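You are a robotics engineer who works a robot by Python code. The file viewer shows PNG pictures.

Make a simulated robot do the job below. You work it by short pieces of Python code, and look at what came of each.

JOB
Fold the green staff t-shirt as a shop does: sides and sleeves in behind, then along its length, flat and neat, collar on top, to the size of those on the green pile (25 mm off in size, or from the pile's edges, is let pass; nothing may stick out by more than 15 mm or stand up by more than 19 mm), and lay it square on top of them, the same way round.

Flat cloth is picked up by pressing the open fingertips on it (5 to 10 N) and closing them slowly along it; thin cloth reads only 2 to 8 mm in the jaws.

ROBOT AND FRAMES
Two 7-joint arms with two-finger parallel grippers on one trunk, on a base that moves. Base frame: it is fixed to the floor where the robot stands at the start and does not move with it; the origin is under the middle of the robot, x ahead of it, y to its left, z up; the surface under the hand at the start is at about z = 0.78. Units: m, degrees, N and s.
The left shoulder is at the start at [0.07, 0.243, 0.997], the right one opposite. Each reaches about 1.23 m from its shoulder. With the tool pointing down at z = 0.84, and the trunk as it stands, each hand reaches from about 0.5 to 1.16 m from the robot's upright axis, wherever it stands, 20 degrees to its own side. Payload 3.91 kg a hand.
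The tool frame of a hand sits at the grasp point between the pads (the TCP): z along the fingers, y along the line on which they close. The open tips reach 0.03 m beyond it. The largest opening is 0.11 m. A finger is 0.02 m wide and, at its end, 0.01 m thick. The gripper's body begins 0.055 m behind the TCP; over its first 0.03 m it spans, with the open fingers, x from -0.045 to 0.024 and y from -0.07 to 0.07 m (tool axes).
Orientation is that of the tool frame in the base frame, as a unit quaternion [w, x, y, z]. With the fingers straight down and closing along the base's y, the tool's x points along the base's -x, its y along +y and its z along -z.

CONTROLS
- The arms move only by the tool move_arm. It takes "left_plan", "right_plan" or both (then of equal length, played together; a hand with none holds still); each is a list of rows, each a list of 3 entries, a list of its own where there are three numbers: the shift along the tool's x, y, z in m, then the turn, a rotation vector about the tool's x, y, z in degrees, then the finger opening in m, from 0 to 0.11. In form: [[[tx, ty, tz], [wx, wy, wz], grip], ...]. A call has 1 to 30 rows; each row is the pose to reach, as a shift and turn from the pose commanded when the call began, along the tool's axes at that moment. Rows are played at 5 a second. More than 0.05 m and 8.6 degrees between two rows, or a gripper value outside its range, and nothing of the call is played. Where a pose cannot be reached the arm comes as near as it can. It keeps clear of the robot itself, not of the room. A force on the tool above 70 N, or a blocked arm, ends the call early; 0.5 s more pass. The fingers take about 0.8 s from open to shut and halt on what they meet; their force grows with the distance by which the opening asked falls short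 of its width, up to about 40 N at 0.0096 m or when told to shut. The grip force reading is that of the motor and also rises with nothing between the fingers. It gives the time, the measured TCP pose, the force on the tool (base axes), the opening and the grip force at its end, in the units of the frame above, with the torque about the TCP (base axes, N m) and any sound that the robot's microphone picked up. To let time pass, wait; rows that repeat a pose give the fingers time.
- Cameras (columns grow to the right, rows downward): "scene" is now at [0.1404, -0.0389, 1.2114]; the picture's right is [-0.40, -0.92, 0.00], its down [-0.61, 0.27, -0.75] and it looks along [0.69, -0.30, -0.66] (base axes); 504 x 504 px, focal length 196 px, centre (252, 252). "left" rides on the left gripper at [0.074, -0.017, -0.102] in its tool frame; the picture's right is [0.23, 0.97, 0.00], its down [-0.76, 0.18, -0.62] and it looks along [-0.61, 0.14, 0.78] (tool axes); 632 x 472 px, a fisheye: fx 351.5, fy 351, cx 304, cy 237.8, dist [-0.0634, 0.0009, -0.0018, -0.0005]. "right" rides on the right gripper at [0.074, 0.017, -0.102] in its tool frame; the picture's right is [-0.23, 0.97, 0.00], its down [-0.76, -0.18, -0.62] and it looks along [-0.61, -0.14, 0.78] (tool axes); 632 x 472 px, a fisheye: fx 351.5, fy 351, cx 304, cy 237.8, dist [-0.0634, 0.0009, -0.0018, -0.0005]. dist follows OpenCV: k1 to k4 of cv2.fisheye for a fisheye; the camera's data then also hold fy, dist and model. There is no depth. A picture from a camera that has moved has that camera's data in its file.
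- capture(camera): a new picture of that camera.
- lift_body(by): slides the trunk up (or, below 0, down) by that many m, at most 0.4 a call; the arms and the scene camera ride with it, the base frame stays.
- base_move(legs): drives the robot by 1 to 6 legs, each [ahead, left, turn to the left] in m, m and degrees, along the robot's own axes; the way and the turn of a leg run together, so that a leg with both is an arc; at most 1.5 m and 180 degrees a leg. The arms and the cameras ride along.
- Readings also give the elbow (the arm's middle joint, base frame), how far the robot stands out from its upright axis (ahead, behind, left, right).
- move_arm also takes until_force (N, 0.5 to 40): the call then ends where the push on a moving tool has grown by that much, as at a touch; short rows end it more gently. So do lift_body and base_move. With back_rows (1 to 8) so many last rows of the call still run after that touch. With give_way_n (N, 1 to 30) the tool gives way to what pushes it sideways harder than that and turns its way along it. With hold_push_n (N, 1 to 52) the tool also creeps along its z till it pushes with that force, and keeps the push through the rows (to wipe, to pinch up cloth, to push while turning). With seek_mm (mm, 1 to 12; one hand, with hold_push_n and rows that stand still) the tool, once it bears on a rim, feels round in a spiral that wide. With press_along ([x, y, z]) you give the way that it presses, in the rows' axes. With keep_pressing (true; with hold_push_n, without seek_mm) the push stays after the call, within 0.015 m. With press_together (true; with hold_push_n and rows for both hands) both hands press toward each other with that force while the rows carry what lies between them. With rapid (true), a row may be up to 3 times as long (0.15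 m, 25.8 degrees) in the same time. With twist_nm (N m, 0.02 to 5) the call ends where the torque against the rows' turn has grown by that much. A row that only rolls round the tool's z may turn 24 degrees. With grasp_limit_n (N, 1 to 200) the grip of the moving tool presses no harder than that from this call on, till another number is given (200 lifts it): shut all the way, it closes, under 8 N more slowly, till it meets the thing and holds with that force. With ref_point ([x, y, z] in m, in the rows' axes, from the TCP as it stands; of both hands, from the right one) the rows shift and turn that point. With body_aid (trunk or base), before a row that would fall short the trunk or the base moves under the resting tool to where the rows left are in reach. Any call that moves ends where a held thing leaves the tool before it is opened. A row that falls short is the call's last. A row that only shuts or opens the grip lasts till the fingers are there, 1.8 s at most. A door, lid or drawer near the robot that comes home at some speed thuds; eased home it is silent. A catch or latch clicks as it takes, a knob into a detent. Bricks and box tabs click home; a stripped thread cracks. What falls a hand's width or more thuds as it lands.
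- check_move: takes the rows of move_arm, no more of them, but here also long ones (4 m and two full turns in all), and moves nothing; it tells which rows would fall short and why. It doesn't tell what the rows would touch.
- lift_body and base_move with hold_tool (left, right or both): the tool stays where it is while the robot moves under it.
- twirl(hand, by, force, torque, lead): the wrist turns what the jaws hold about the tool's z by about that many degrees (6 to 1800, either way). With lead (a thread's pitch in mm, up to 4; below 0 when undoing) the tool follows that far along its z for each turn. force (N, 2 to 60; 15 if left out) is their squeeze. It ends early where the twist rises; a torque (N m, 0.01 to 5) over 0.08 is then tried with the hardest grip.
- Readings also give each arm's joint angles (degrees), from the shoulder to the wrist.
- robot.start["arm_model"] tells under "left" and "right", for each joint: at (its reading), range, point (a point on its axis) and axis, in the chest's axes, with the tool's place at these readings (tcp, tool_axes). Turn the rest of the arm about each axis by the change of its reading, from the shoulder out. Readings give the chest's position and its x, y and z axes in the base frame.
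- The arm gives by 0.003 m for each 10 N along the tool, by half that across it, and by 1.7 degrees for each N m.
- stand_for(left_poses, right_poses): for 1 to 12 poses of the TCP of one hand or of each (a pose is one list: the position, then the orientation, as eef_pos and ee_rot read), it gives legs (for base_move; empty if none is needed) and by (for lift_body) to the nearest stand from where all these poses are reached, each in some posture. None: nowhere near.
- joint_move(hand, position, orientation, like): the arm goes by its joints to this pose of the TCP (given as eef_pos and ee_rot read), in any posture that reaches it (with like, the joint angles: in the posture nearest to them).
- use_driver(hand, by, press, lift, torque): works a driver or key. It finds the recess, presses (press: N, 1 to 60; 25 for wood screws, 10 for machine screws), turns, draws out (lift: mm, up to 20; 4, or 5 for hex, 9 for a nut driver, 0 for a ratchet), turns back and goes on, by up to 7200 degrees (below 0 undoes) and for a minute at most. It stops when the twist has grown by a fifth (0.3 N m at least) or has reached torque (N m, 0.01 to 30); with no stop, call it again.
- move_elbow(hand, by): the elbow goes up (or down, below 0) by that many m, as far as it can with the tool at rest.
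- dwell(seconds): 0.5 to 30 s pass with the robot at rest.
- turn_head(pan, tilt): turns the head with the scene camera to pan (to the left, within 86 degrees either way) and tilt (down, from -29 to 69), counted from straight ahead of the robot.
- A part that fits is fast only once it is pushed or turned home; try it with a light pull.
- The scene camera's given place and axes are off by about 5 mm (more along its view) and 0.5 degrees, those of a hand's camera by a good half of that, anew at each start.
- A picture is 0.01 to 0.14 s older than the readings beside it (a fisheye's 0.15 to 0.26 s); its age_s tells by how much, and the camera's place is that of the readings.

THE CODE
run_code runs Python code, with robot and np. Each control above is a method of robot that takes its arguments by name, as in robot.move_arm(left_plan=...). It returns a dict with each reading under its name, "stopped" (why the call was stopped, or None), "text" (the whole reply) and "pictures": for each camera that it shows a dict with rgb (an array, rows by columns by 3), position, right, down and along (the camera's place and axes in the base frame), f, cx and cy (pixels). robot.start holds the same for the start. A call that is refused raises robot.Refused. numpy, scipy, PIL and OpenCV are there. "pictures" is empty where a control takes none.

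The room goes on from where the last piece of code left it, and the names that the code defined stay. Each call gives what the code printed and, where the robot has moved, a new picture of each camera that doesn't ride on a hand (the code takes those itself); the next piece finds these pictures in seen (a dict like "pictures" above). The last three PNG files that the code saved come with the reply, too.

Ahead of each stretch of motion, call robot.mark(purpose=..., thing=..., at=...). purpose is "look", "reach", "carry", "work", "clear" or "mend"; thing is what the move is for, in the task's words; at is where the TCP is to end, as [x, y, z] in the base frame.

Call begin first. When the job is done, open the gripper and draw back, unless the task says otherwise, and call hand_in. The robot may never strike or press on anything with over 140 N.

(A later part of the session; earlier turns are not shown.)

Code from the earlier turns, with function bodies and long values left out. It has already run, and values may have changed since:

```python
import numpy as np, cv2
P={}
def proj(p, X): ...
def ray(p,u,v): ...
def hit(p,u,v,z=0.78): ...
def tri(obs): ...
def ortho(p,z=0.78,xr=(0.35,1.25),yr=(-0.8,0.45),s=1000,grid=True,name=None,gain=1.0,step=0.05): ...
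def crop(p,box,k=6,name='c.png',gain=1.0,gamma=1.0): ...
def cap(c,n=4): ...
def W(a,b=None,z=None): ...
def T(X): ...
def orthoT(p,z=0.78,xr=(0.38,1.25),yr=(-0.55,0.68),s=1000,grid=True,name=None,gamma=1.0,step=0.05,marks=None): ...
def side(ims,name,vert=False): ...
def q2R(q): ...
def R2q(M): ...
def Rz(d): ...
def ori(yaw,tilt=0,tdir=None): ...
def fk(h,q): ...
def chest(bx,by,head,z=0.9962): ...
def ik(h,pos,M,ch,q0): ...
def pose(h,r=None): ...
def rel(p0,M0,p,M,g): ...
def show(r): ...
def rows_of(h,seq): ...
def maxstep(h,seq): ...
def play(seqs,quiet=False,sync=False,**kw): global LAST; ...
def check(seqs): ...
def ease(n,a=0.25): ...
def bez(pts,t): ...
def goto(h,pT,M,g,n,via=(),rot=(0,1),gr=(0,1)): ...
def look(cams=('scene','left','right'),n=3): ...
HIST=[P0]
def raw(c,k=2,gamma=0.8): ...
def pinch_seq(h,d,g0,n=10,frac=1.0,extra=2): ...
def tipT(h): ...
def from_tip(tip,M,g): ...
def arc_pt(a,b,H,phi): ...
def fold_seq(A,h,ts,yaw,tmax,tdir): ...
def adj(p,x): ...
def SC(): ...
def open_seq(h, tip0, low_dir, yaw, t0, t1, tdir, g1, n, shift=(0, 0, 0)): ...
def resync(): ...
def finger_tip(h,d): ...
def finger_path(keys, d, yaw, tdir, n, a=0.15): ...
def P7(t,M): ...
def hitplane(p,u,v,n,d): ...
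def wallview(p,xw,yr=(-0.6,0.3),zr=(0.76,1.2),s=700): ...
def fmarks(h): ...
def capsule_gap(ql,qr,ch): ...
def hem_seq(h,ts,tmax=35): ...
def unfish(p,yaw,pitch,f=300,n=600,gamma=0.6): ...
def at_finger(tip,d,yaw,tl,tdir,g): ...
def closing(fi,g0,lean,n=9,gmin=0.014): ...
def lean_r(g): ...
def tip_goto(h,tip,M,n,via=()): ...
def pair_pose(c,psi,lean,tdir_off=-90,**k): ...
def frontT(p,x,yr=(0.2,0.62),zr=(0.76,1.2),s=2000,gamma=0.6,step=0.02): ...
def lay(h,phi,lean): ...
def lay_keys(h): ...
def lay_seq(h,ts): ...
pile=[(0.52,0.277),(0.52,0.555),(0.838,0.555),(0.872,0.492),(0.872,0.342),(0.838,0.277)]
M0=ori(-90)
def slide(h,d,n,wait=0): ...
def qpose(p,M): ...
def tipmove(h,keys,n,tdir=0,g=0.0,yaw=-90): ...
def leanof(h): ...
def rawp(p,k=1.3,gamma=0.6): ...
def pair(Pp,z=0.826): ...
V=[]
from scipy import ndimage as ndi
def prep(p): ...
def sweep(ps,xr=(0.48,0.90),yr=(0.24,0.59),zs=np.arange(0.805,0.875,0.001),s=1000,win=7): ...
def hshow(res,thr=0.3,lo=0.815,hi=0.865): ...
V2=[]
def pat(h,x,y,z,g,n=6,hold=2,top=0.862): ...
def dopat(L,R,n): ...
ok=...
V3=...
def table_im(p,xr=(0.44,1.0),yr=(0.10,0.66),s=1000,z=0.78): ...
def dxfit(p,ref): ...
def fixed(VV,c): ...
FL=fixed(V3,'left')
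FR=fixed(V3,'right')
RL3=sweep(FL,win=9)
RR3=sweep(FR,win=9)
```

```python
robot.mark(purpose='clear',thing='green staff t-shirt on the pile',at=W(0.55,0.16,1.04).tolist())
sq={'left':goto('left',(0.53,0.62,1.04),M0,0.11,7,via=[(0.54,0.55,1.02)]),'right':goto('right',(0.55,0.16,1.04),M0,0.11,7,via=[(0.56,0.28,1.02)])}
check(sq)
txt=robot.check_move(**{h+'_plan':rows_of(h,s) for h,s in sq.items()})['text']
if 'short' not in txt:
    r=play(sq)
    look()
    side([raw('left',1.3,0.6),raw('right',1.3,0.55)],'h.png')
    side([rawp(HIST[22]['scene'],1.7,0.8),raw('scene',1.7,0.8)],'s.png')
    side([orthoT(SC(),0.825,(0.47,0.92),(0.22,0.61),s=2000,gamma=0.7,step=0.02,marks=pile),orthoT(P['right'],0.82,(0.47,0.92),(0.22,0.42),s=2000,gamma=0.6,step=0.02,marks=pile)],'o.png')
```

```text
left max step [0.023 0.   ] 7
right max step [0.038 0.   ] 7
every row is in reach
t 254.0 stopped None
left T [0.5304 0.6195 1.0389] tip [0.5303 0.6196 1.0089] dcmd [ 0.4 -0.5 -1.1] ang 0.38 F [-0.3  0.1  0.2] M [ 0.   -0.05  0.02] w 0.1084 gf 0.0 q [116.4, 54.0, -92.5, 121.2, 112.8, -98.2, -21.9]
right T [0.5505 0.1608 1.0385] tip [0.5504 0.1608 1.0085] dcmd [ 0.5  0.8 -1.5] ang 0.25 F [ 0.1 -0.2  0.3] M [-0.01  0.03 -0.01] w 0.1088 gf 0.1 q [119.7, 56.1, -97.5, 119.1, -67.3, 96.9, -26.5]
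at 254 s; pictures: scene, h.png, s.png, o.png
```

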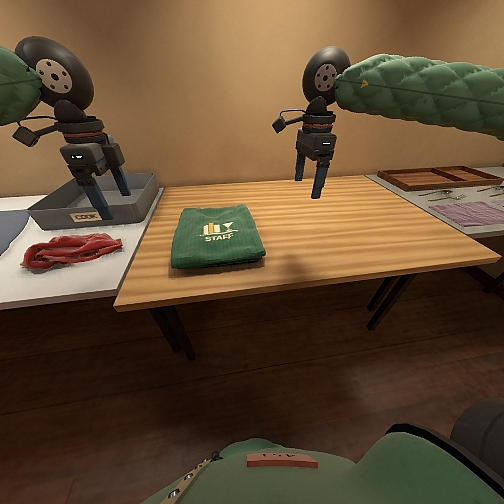

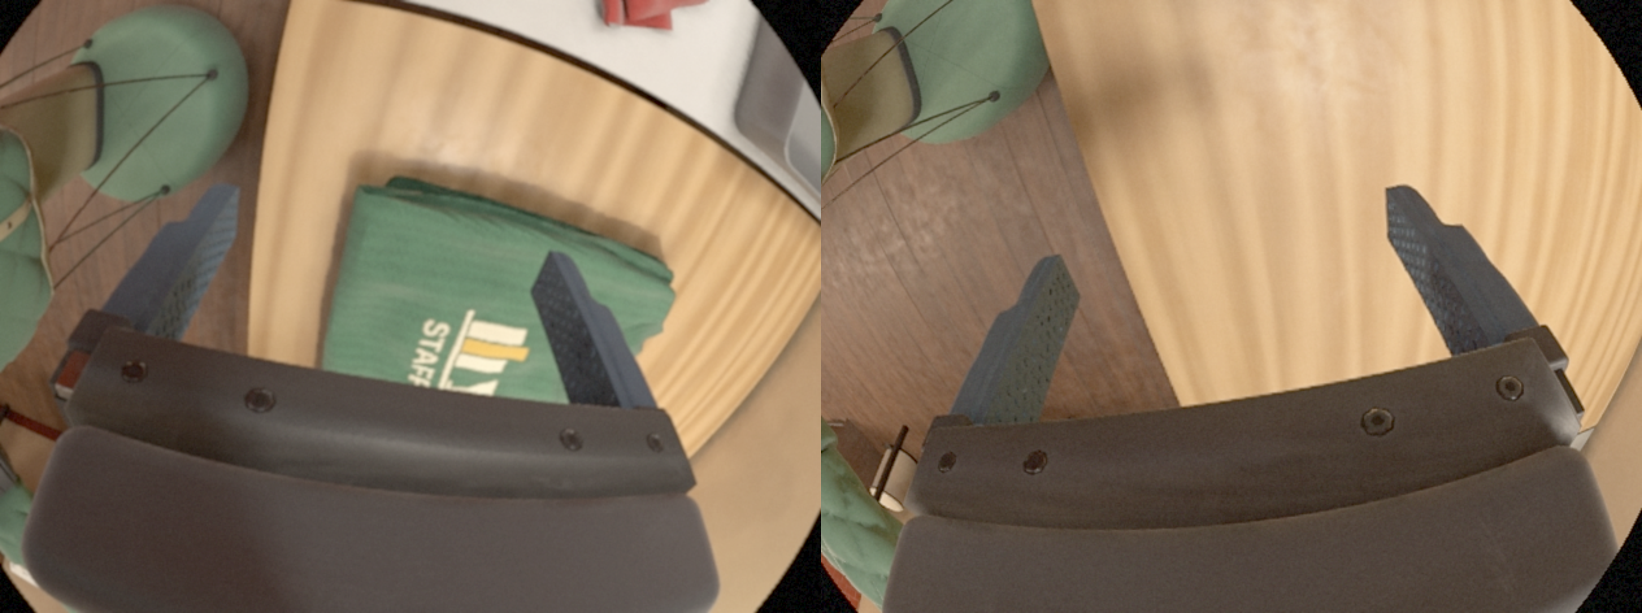

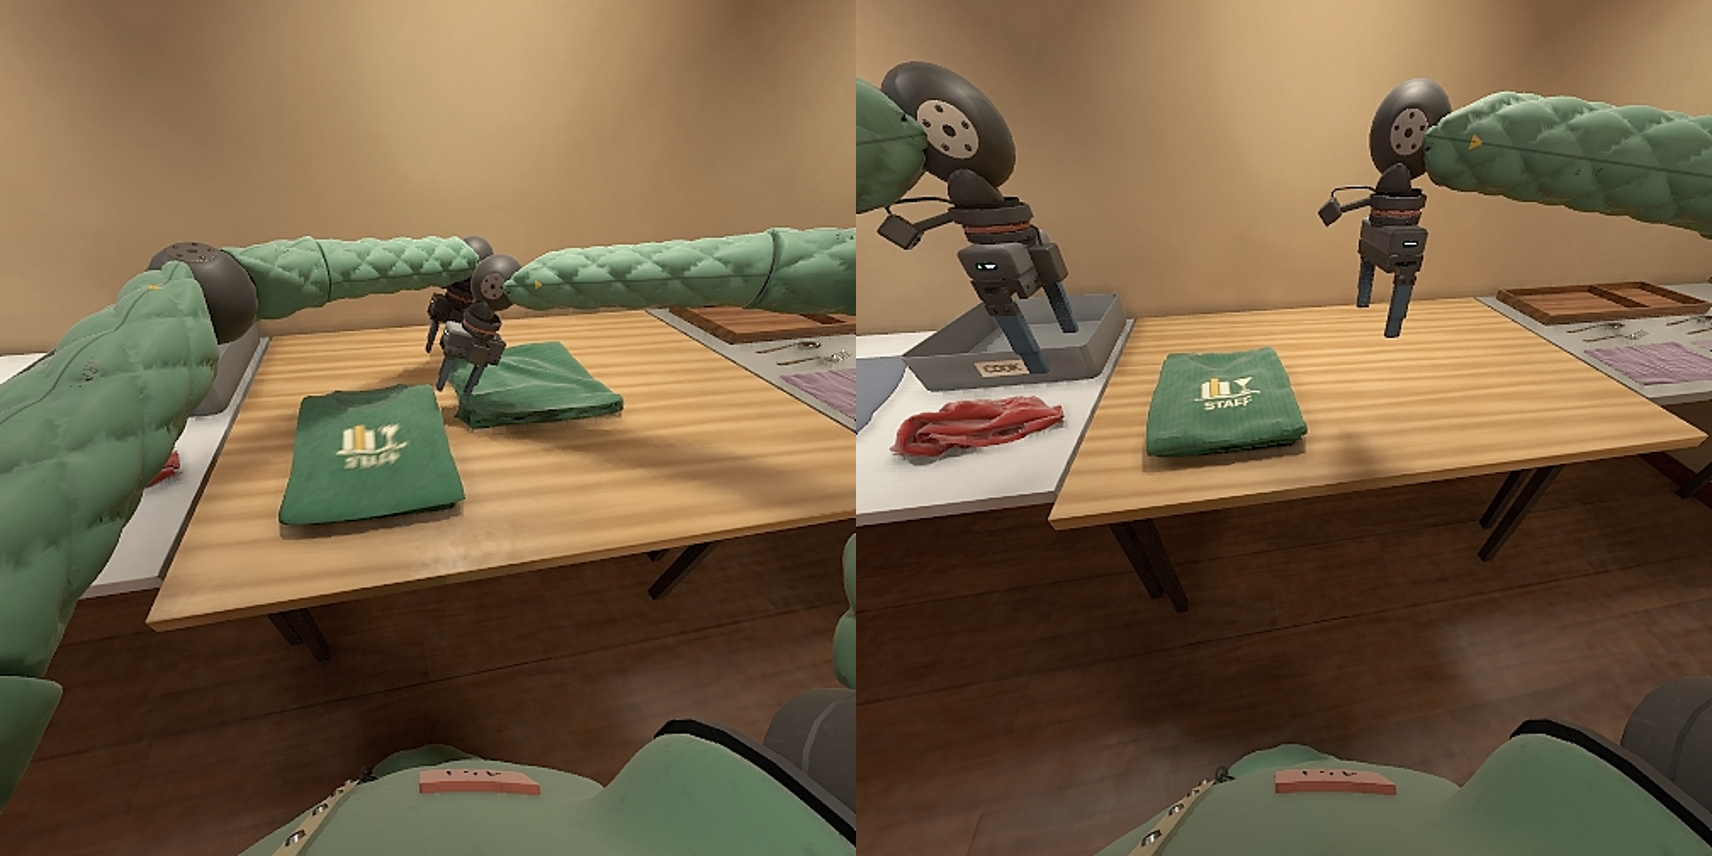

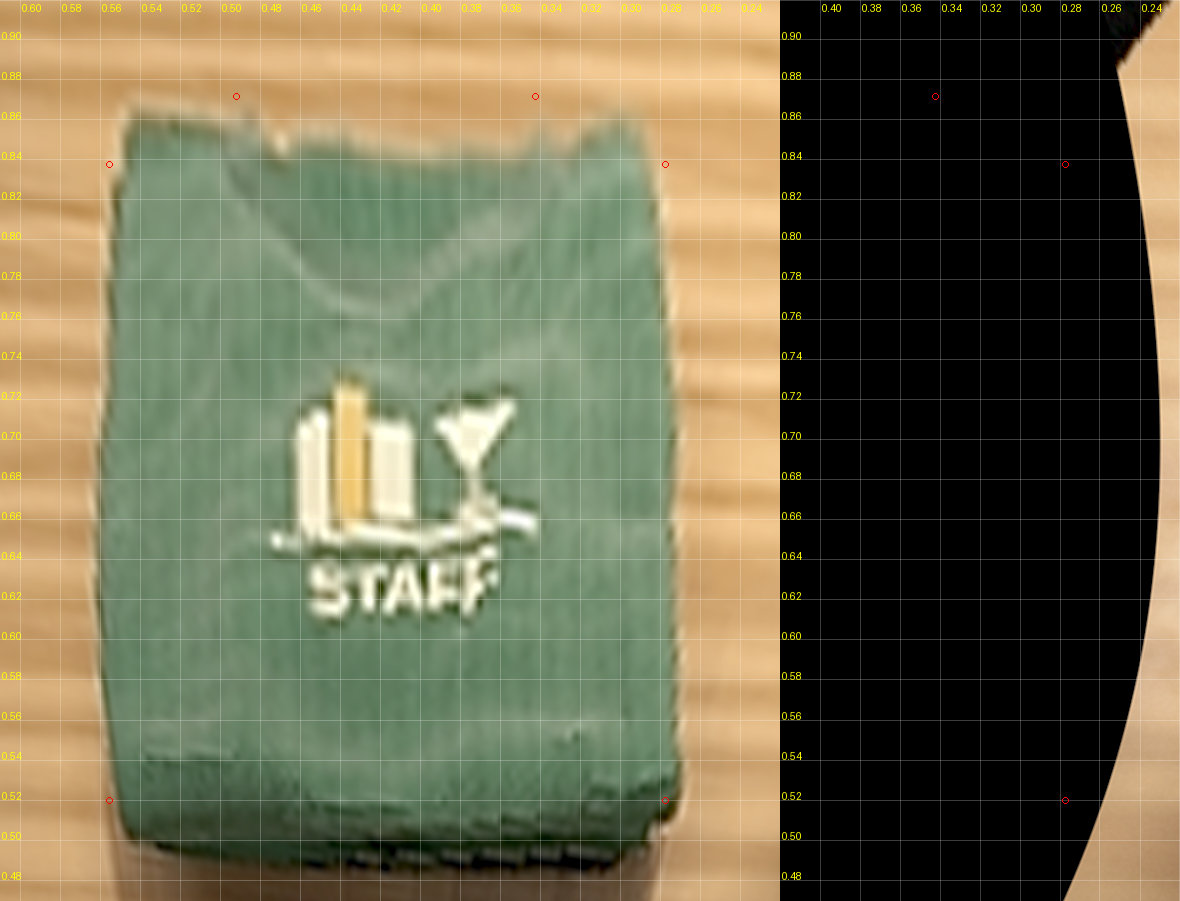

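Request:
hand_in()

```text
Handed in.
```

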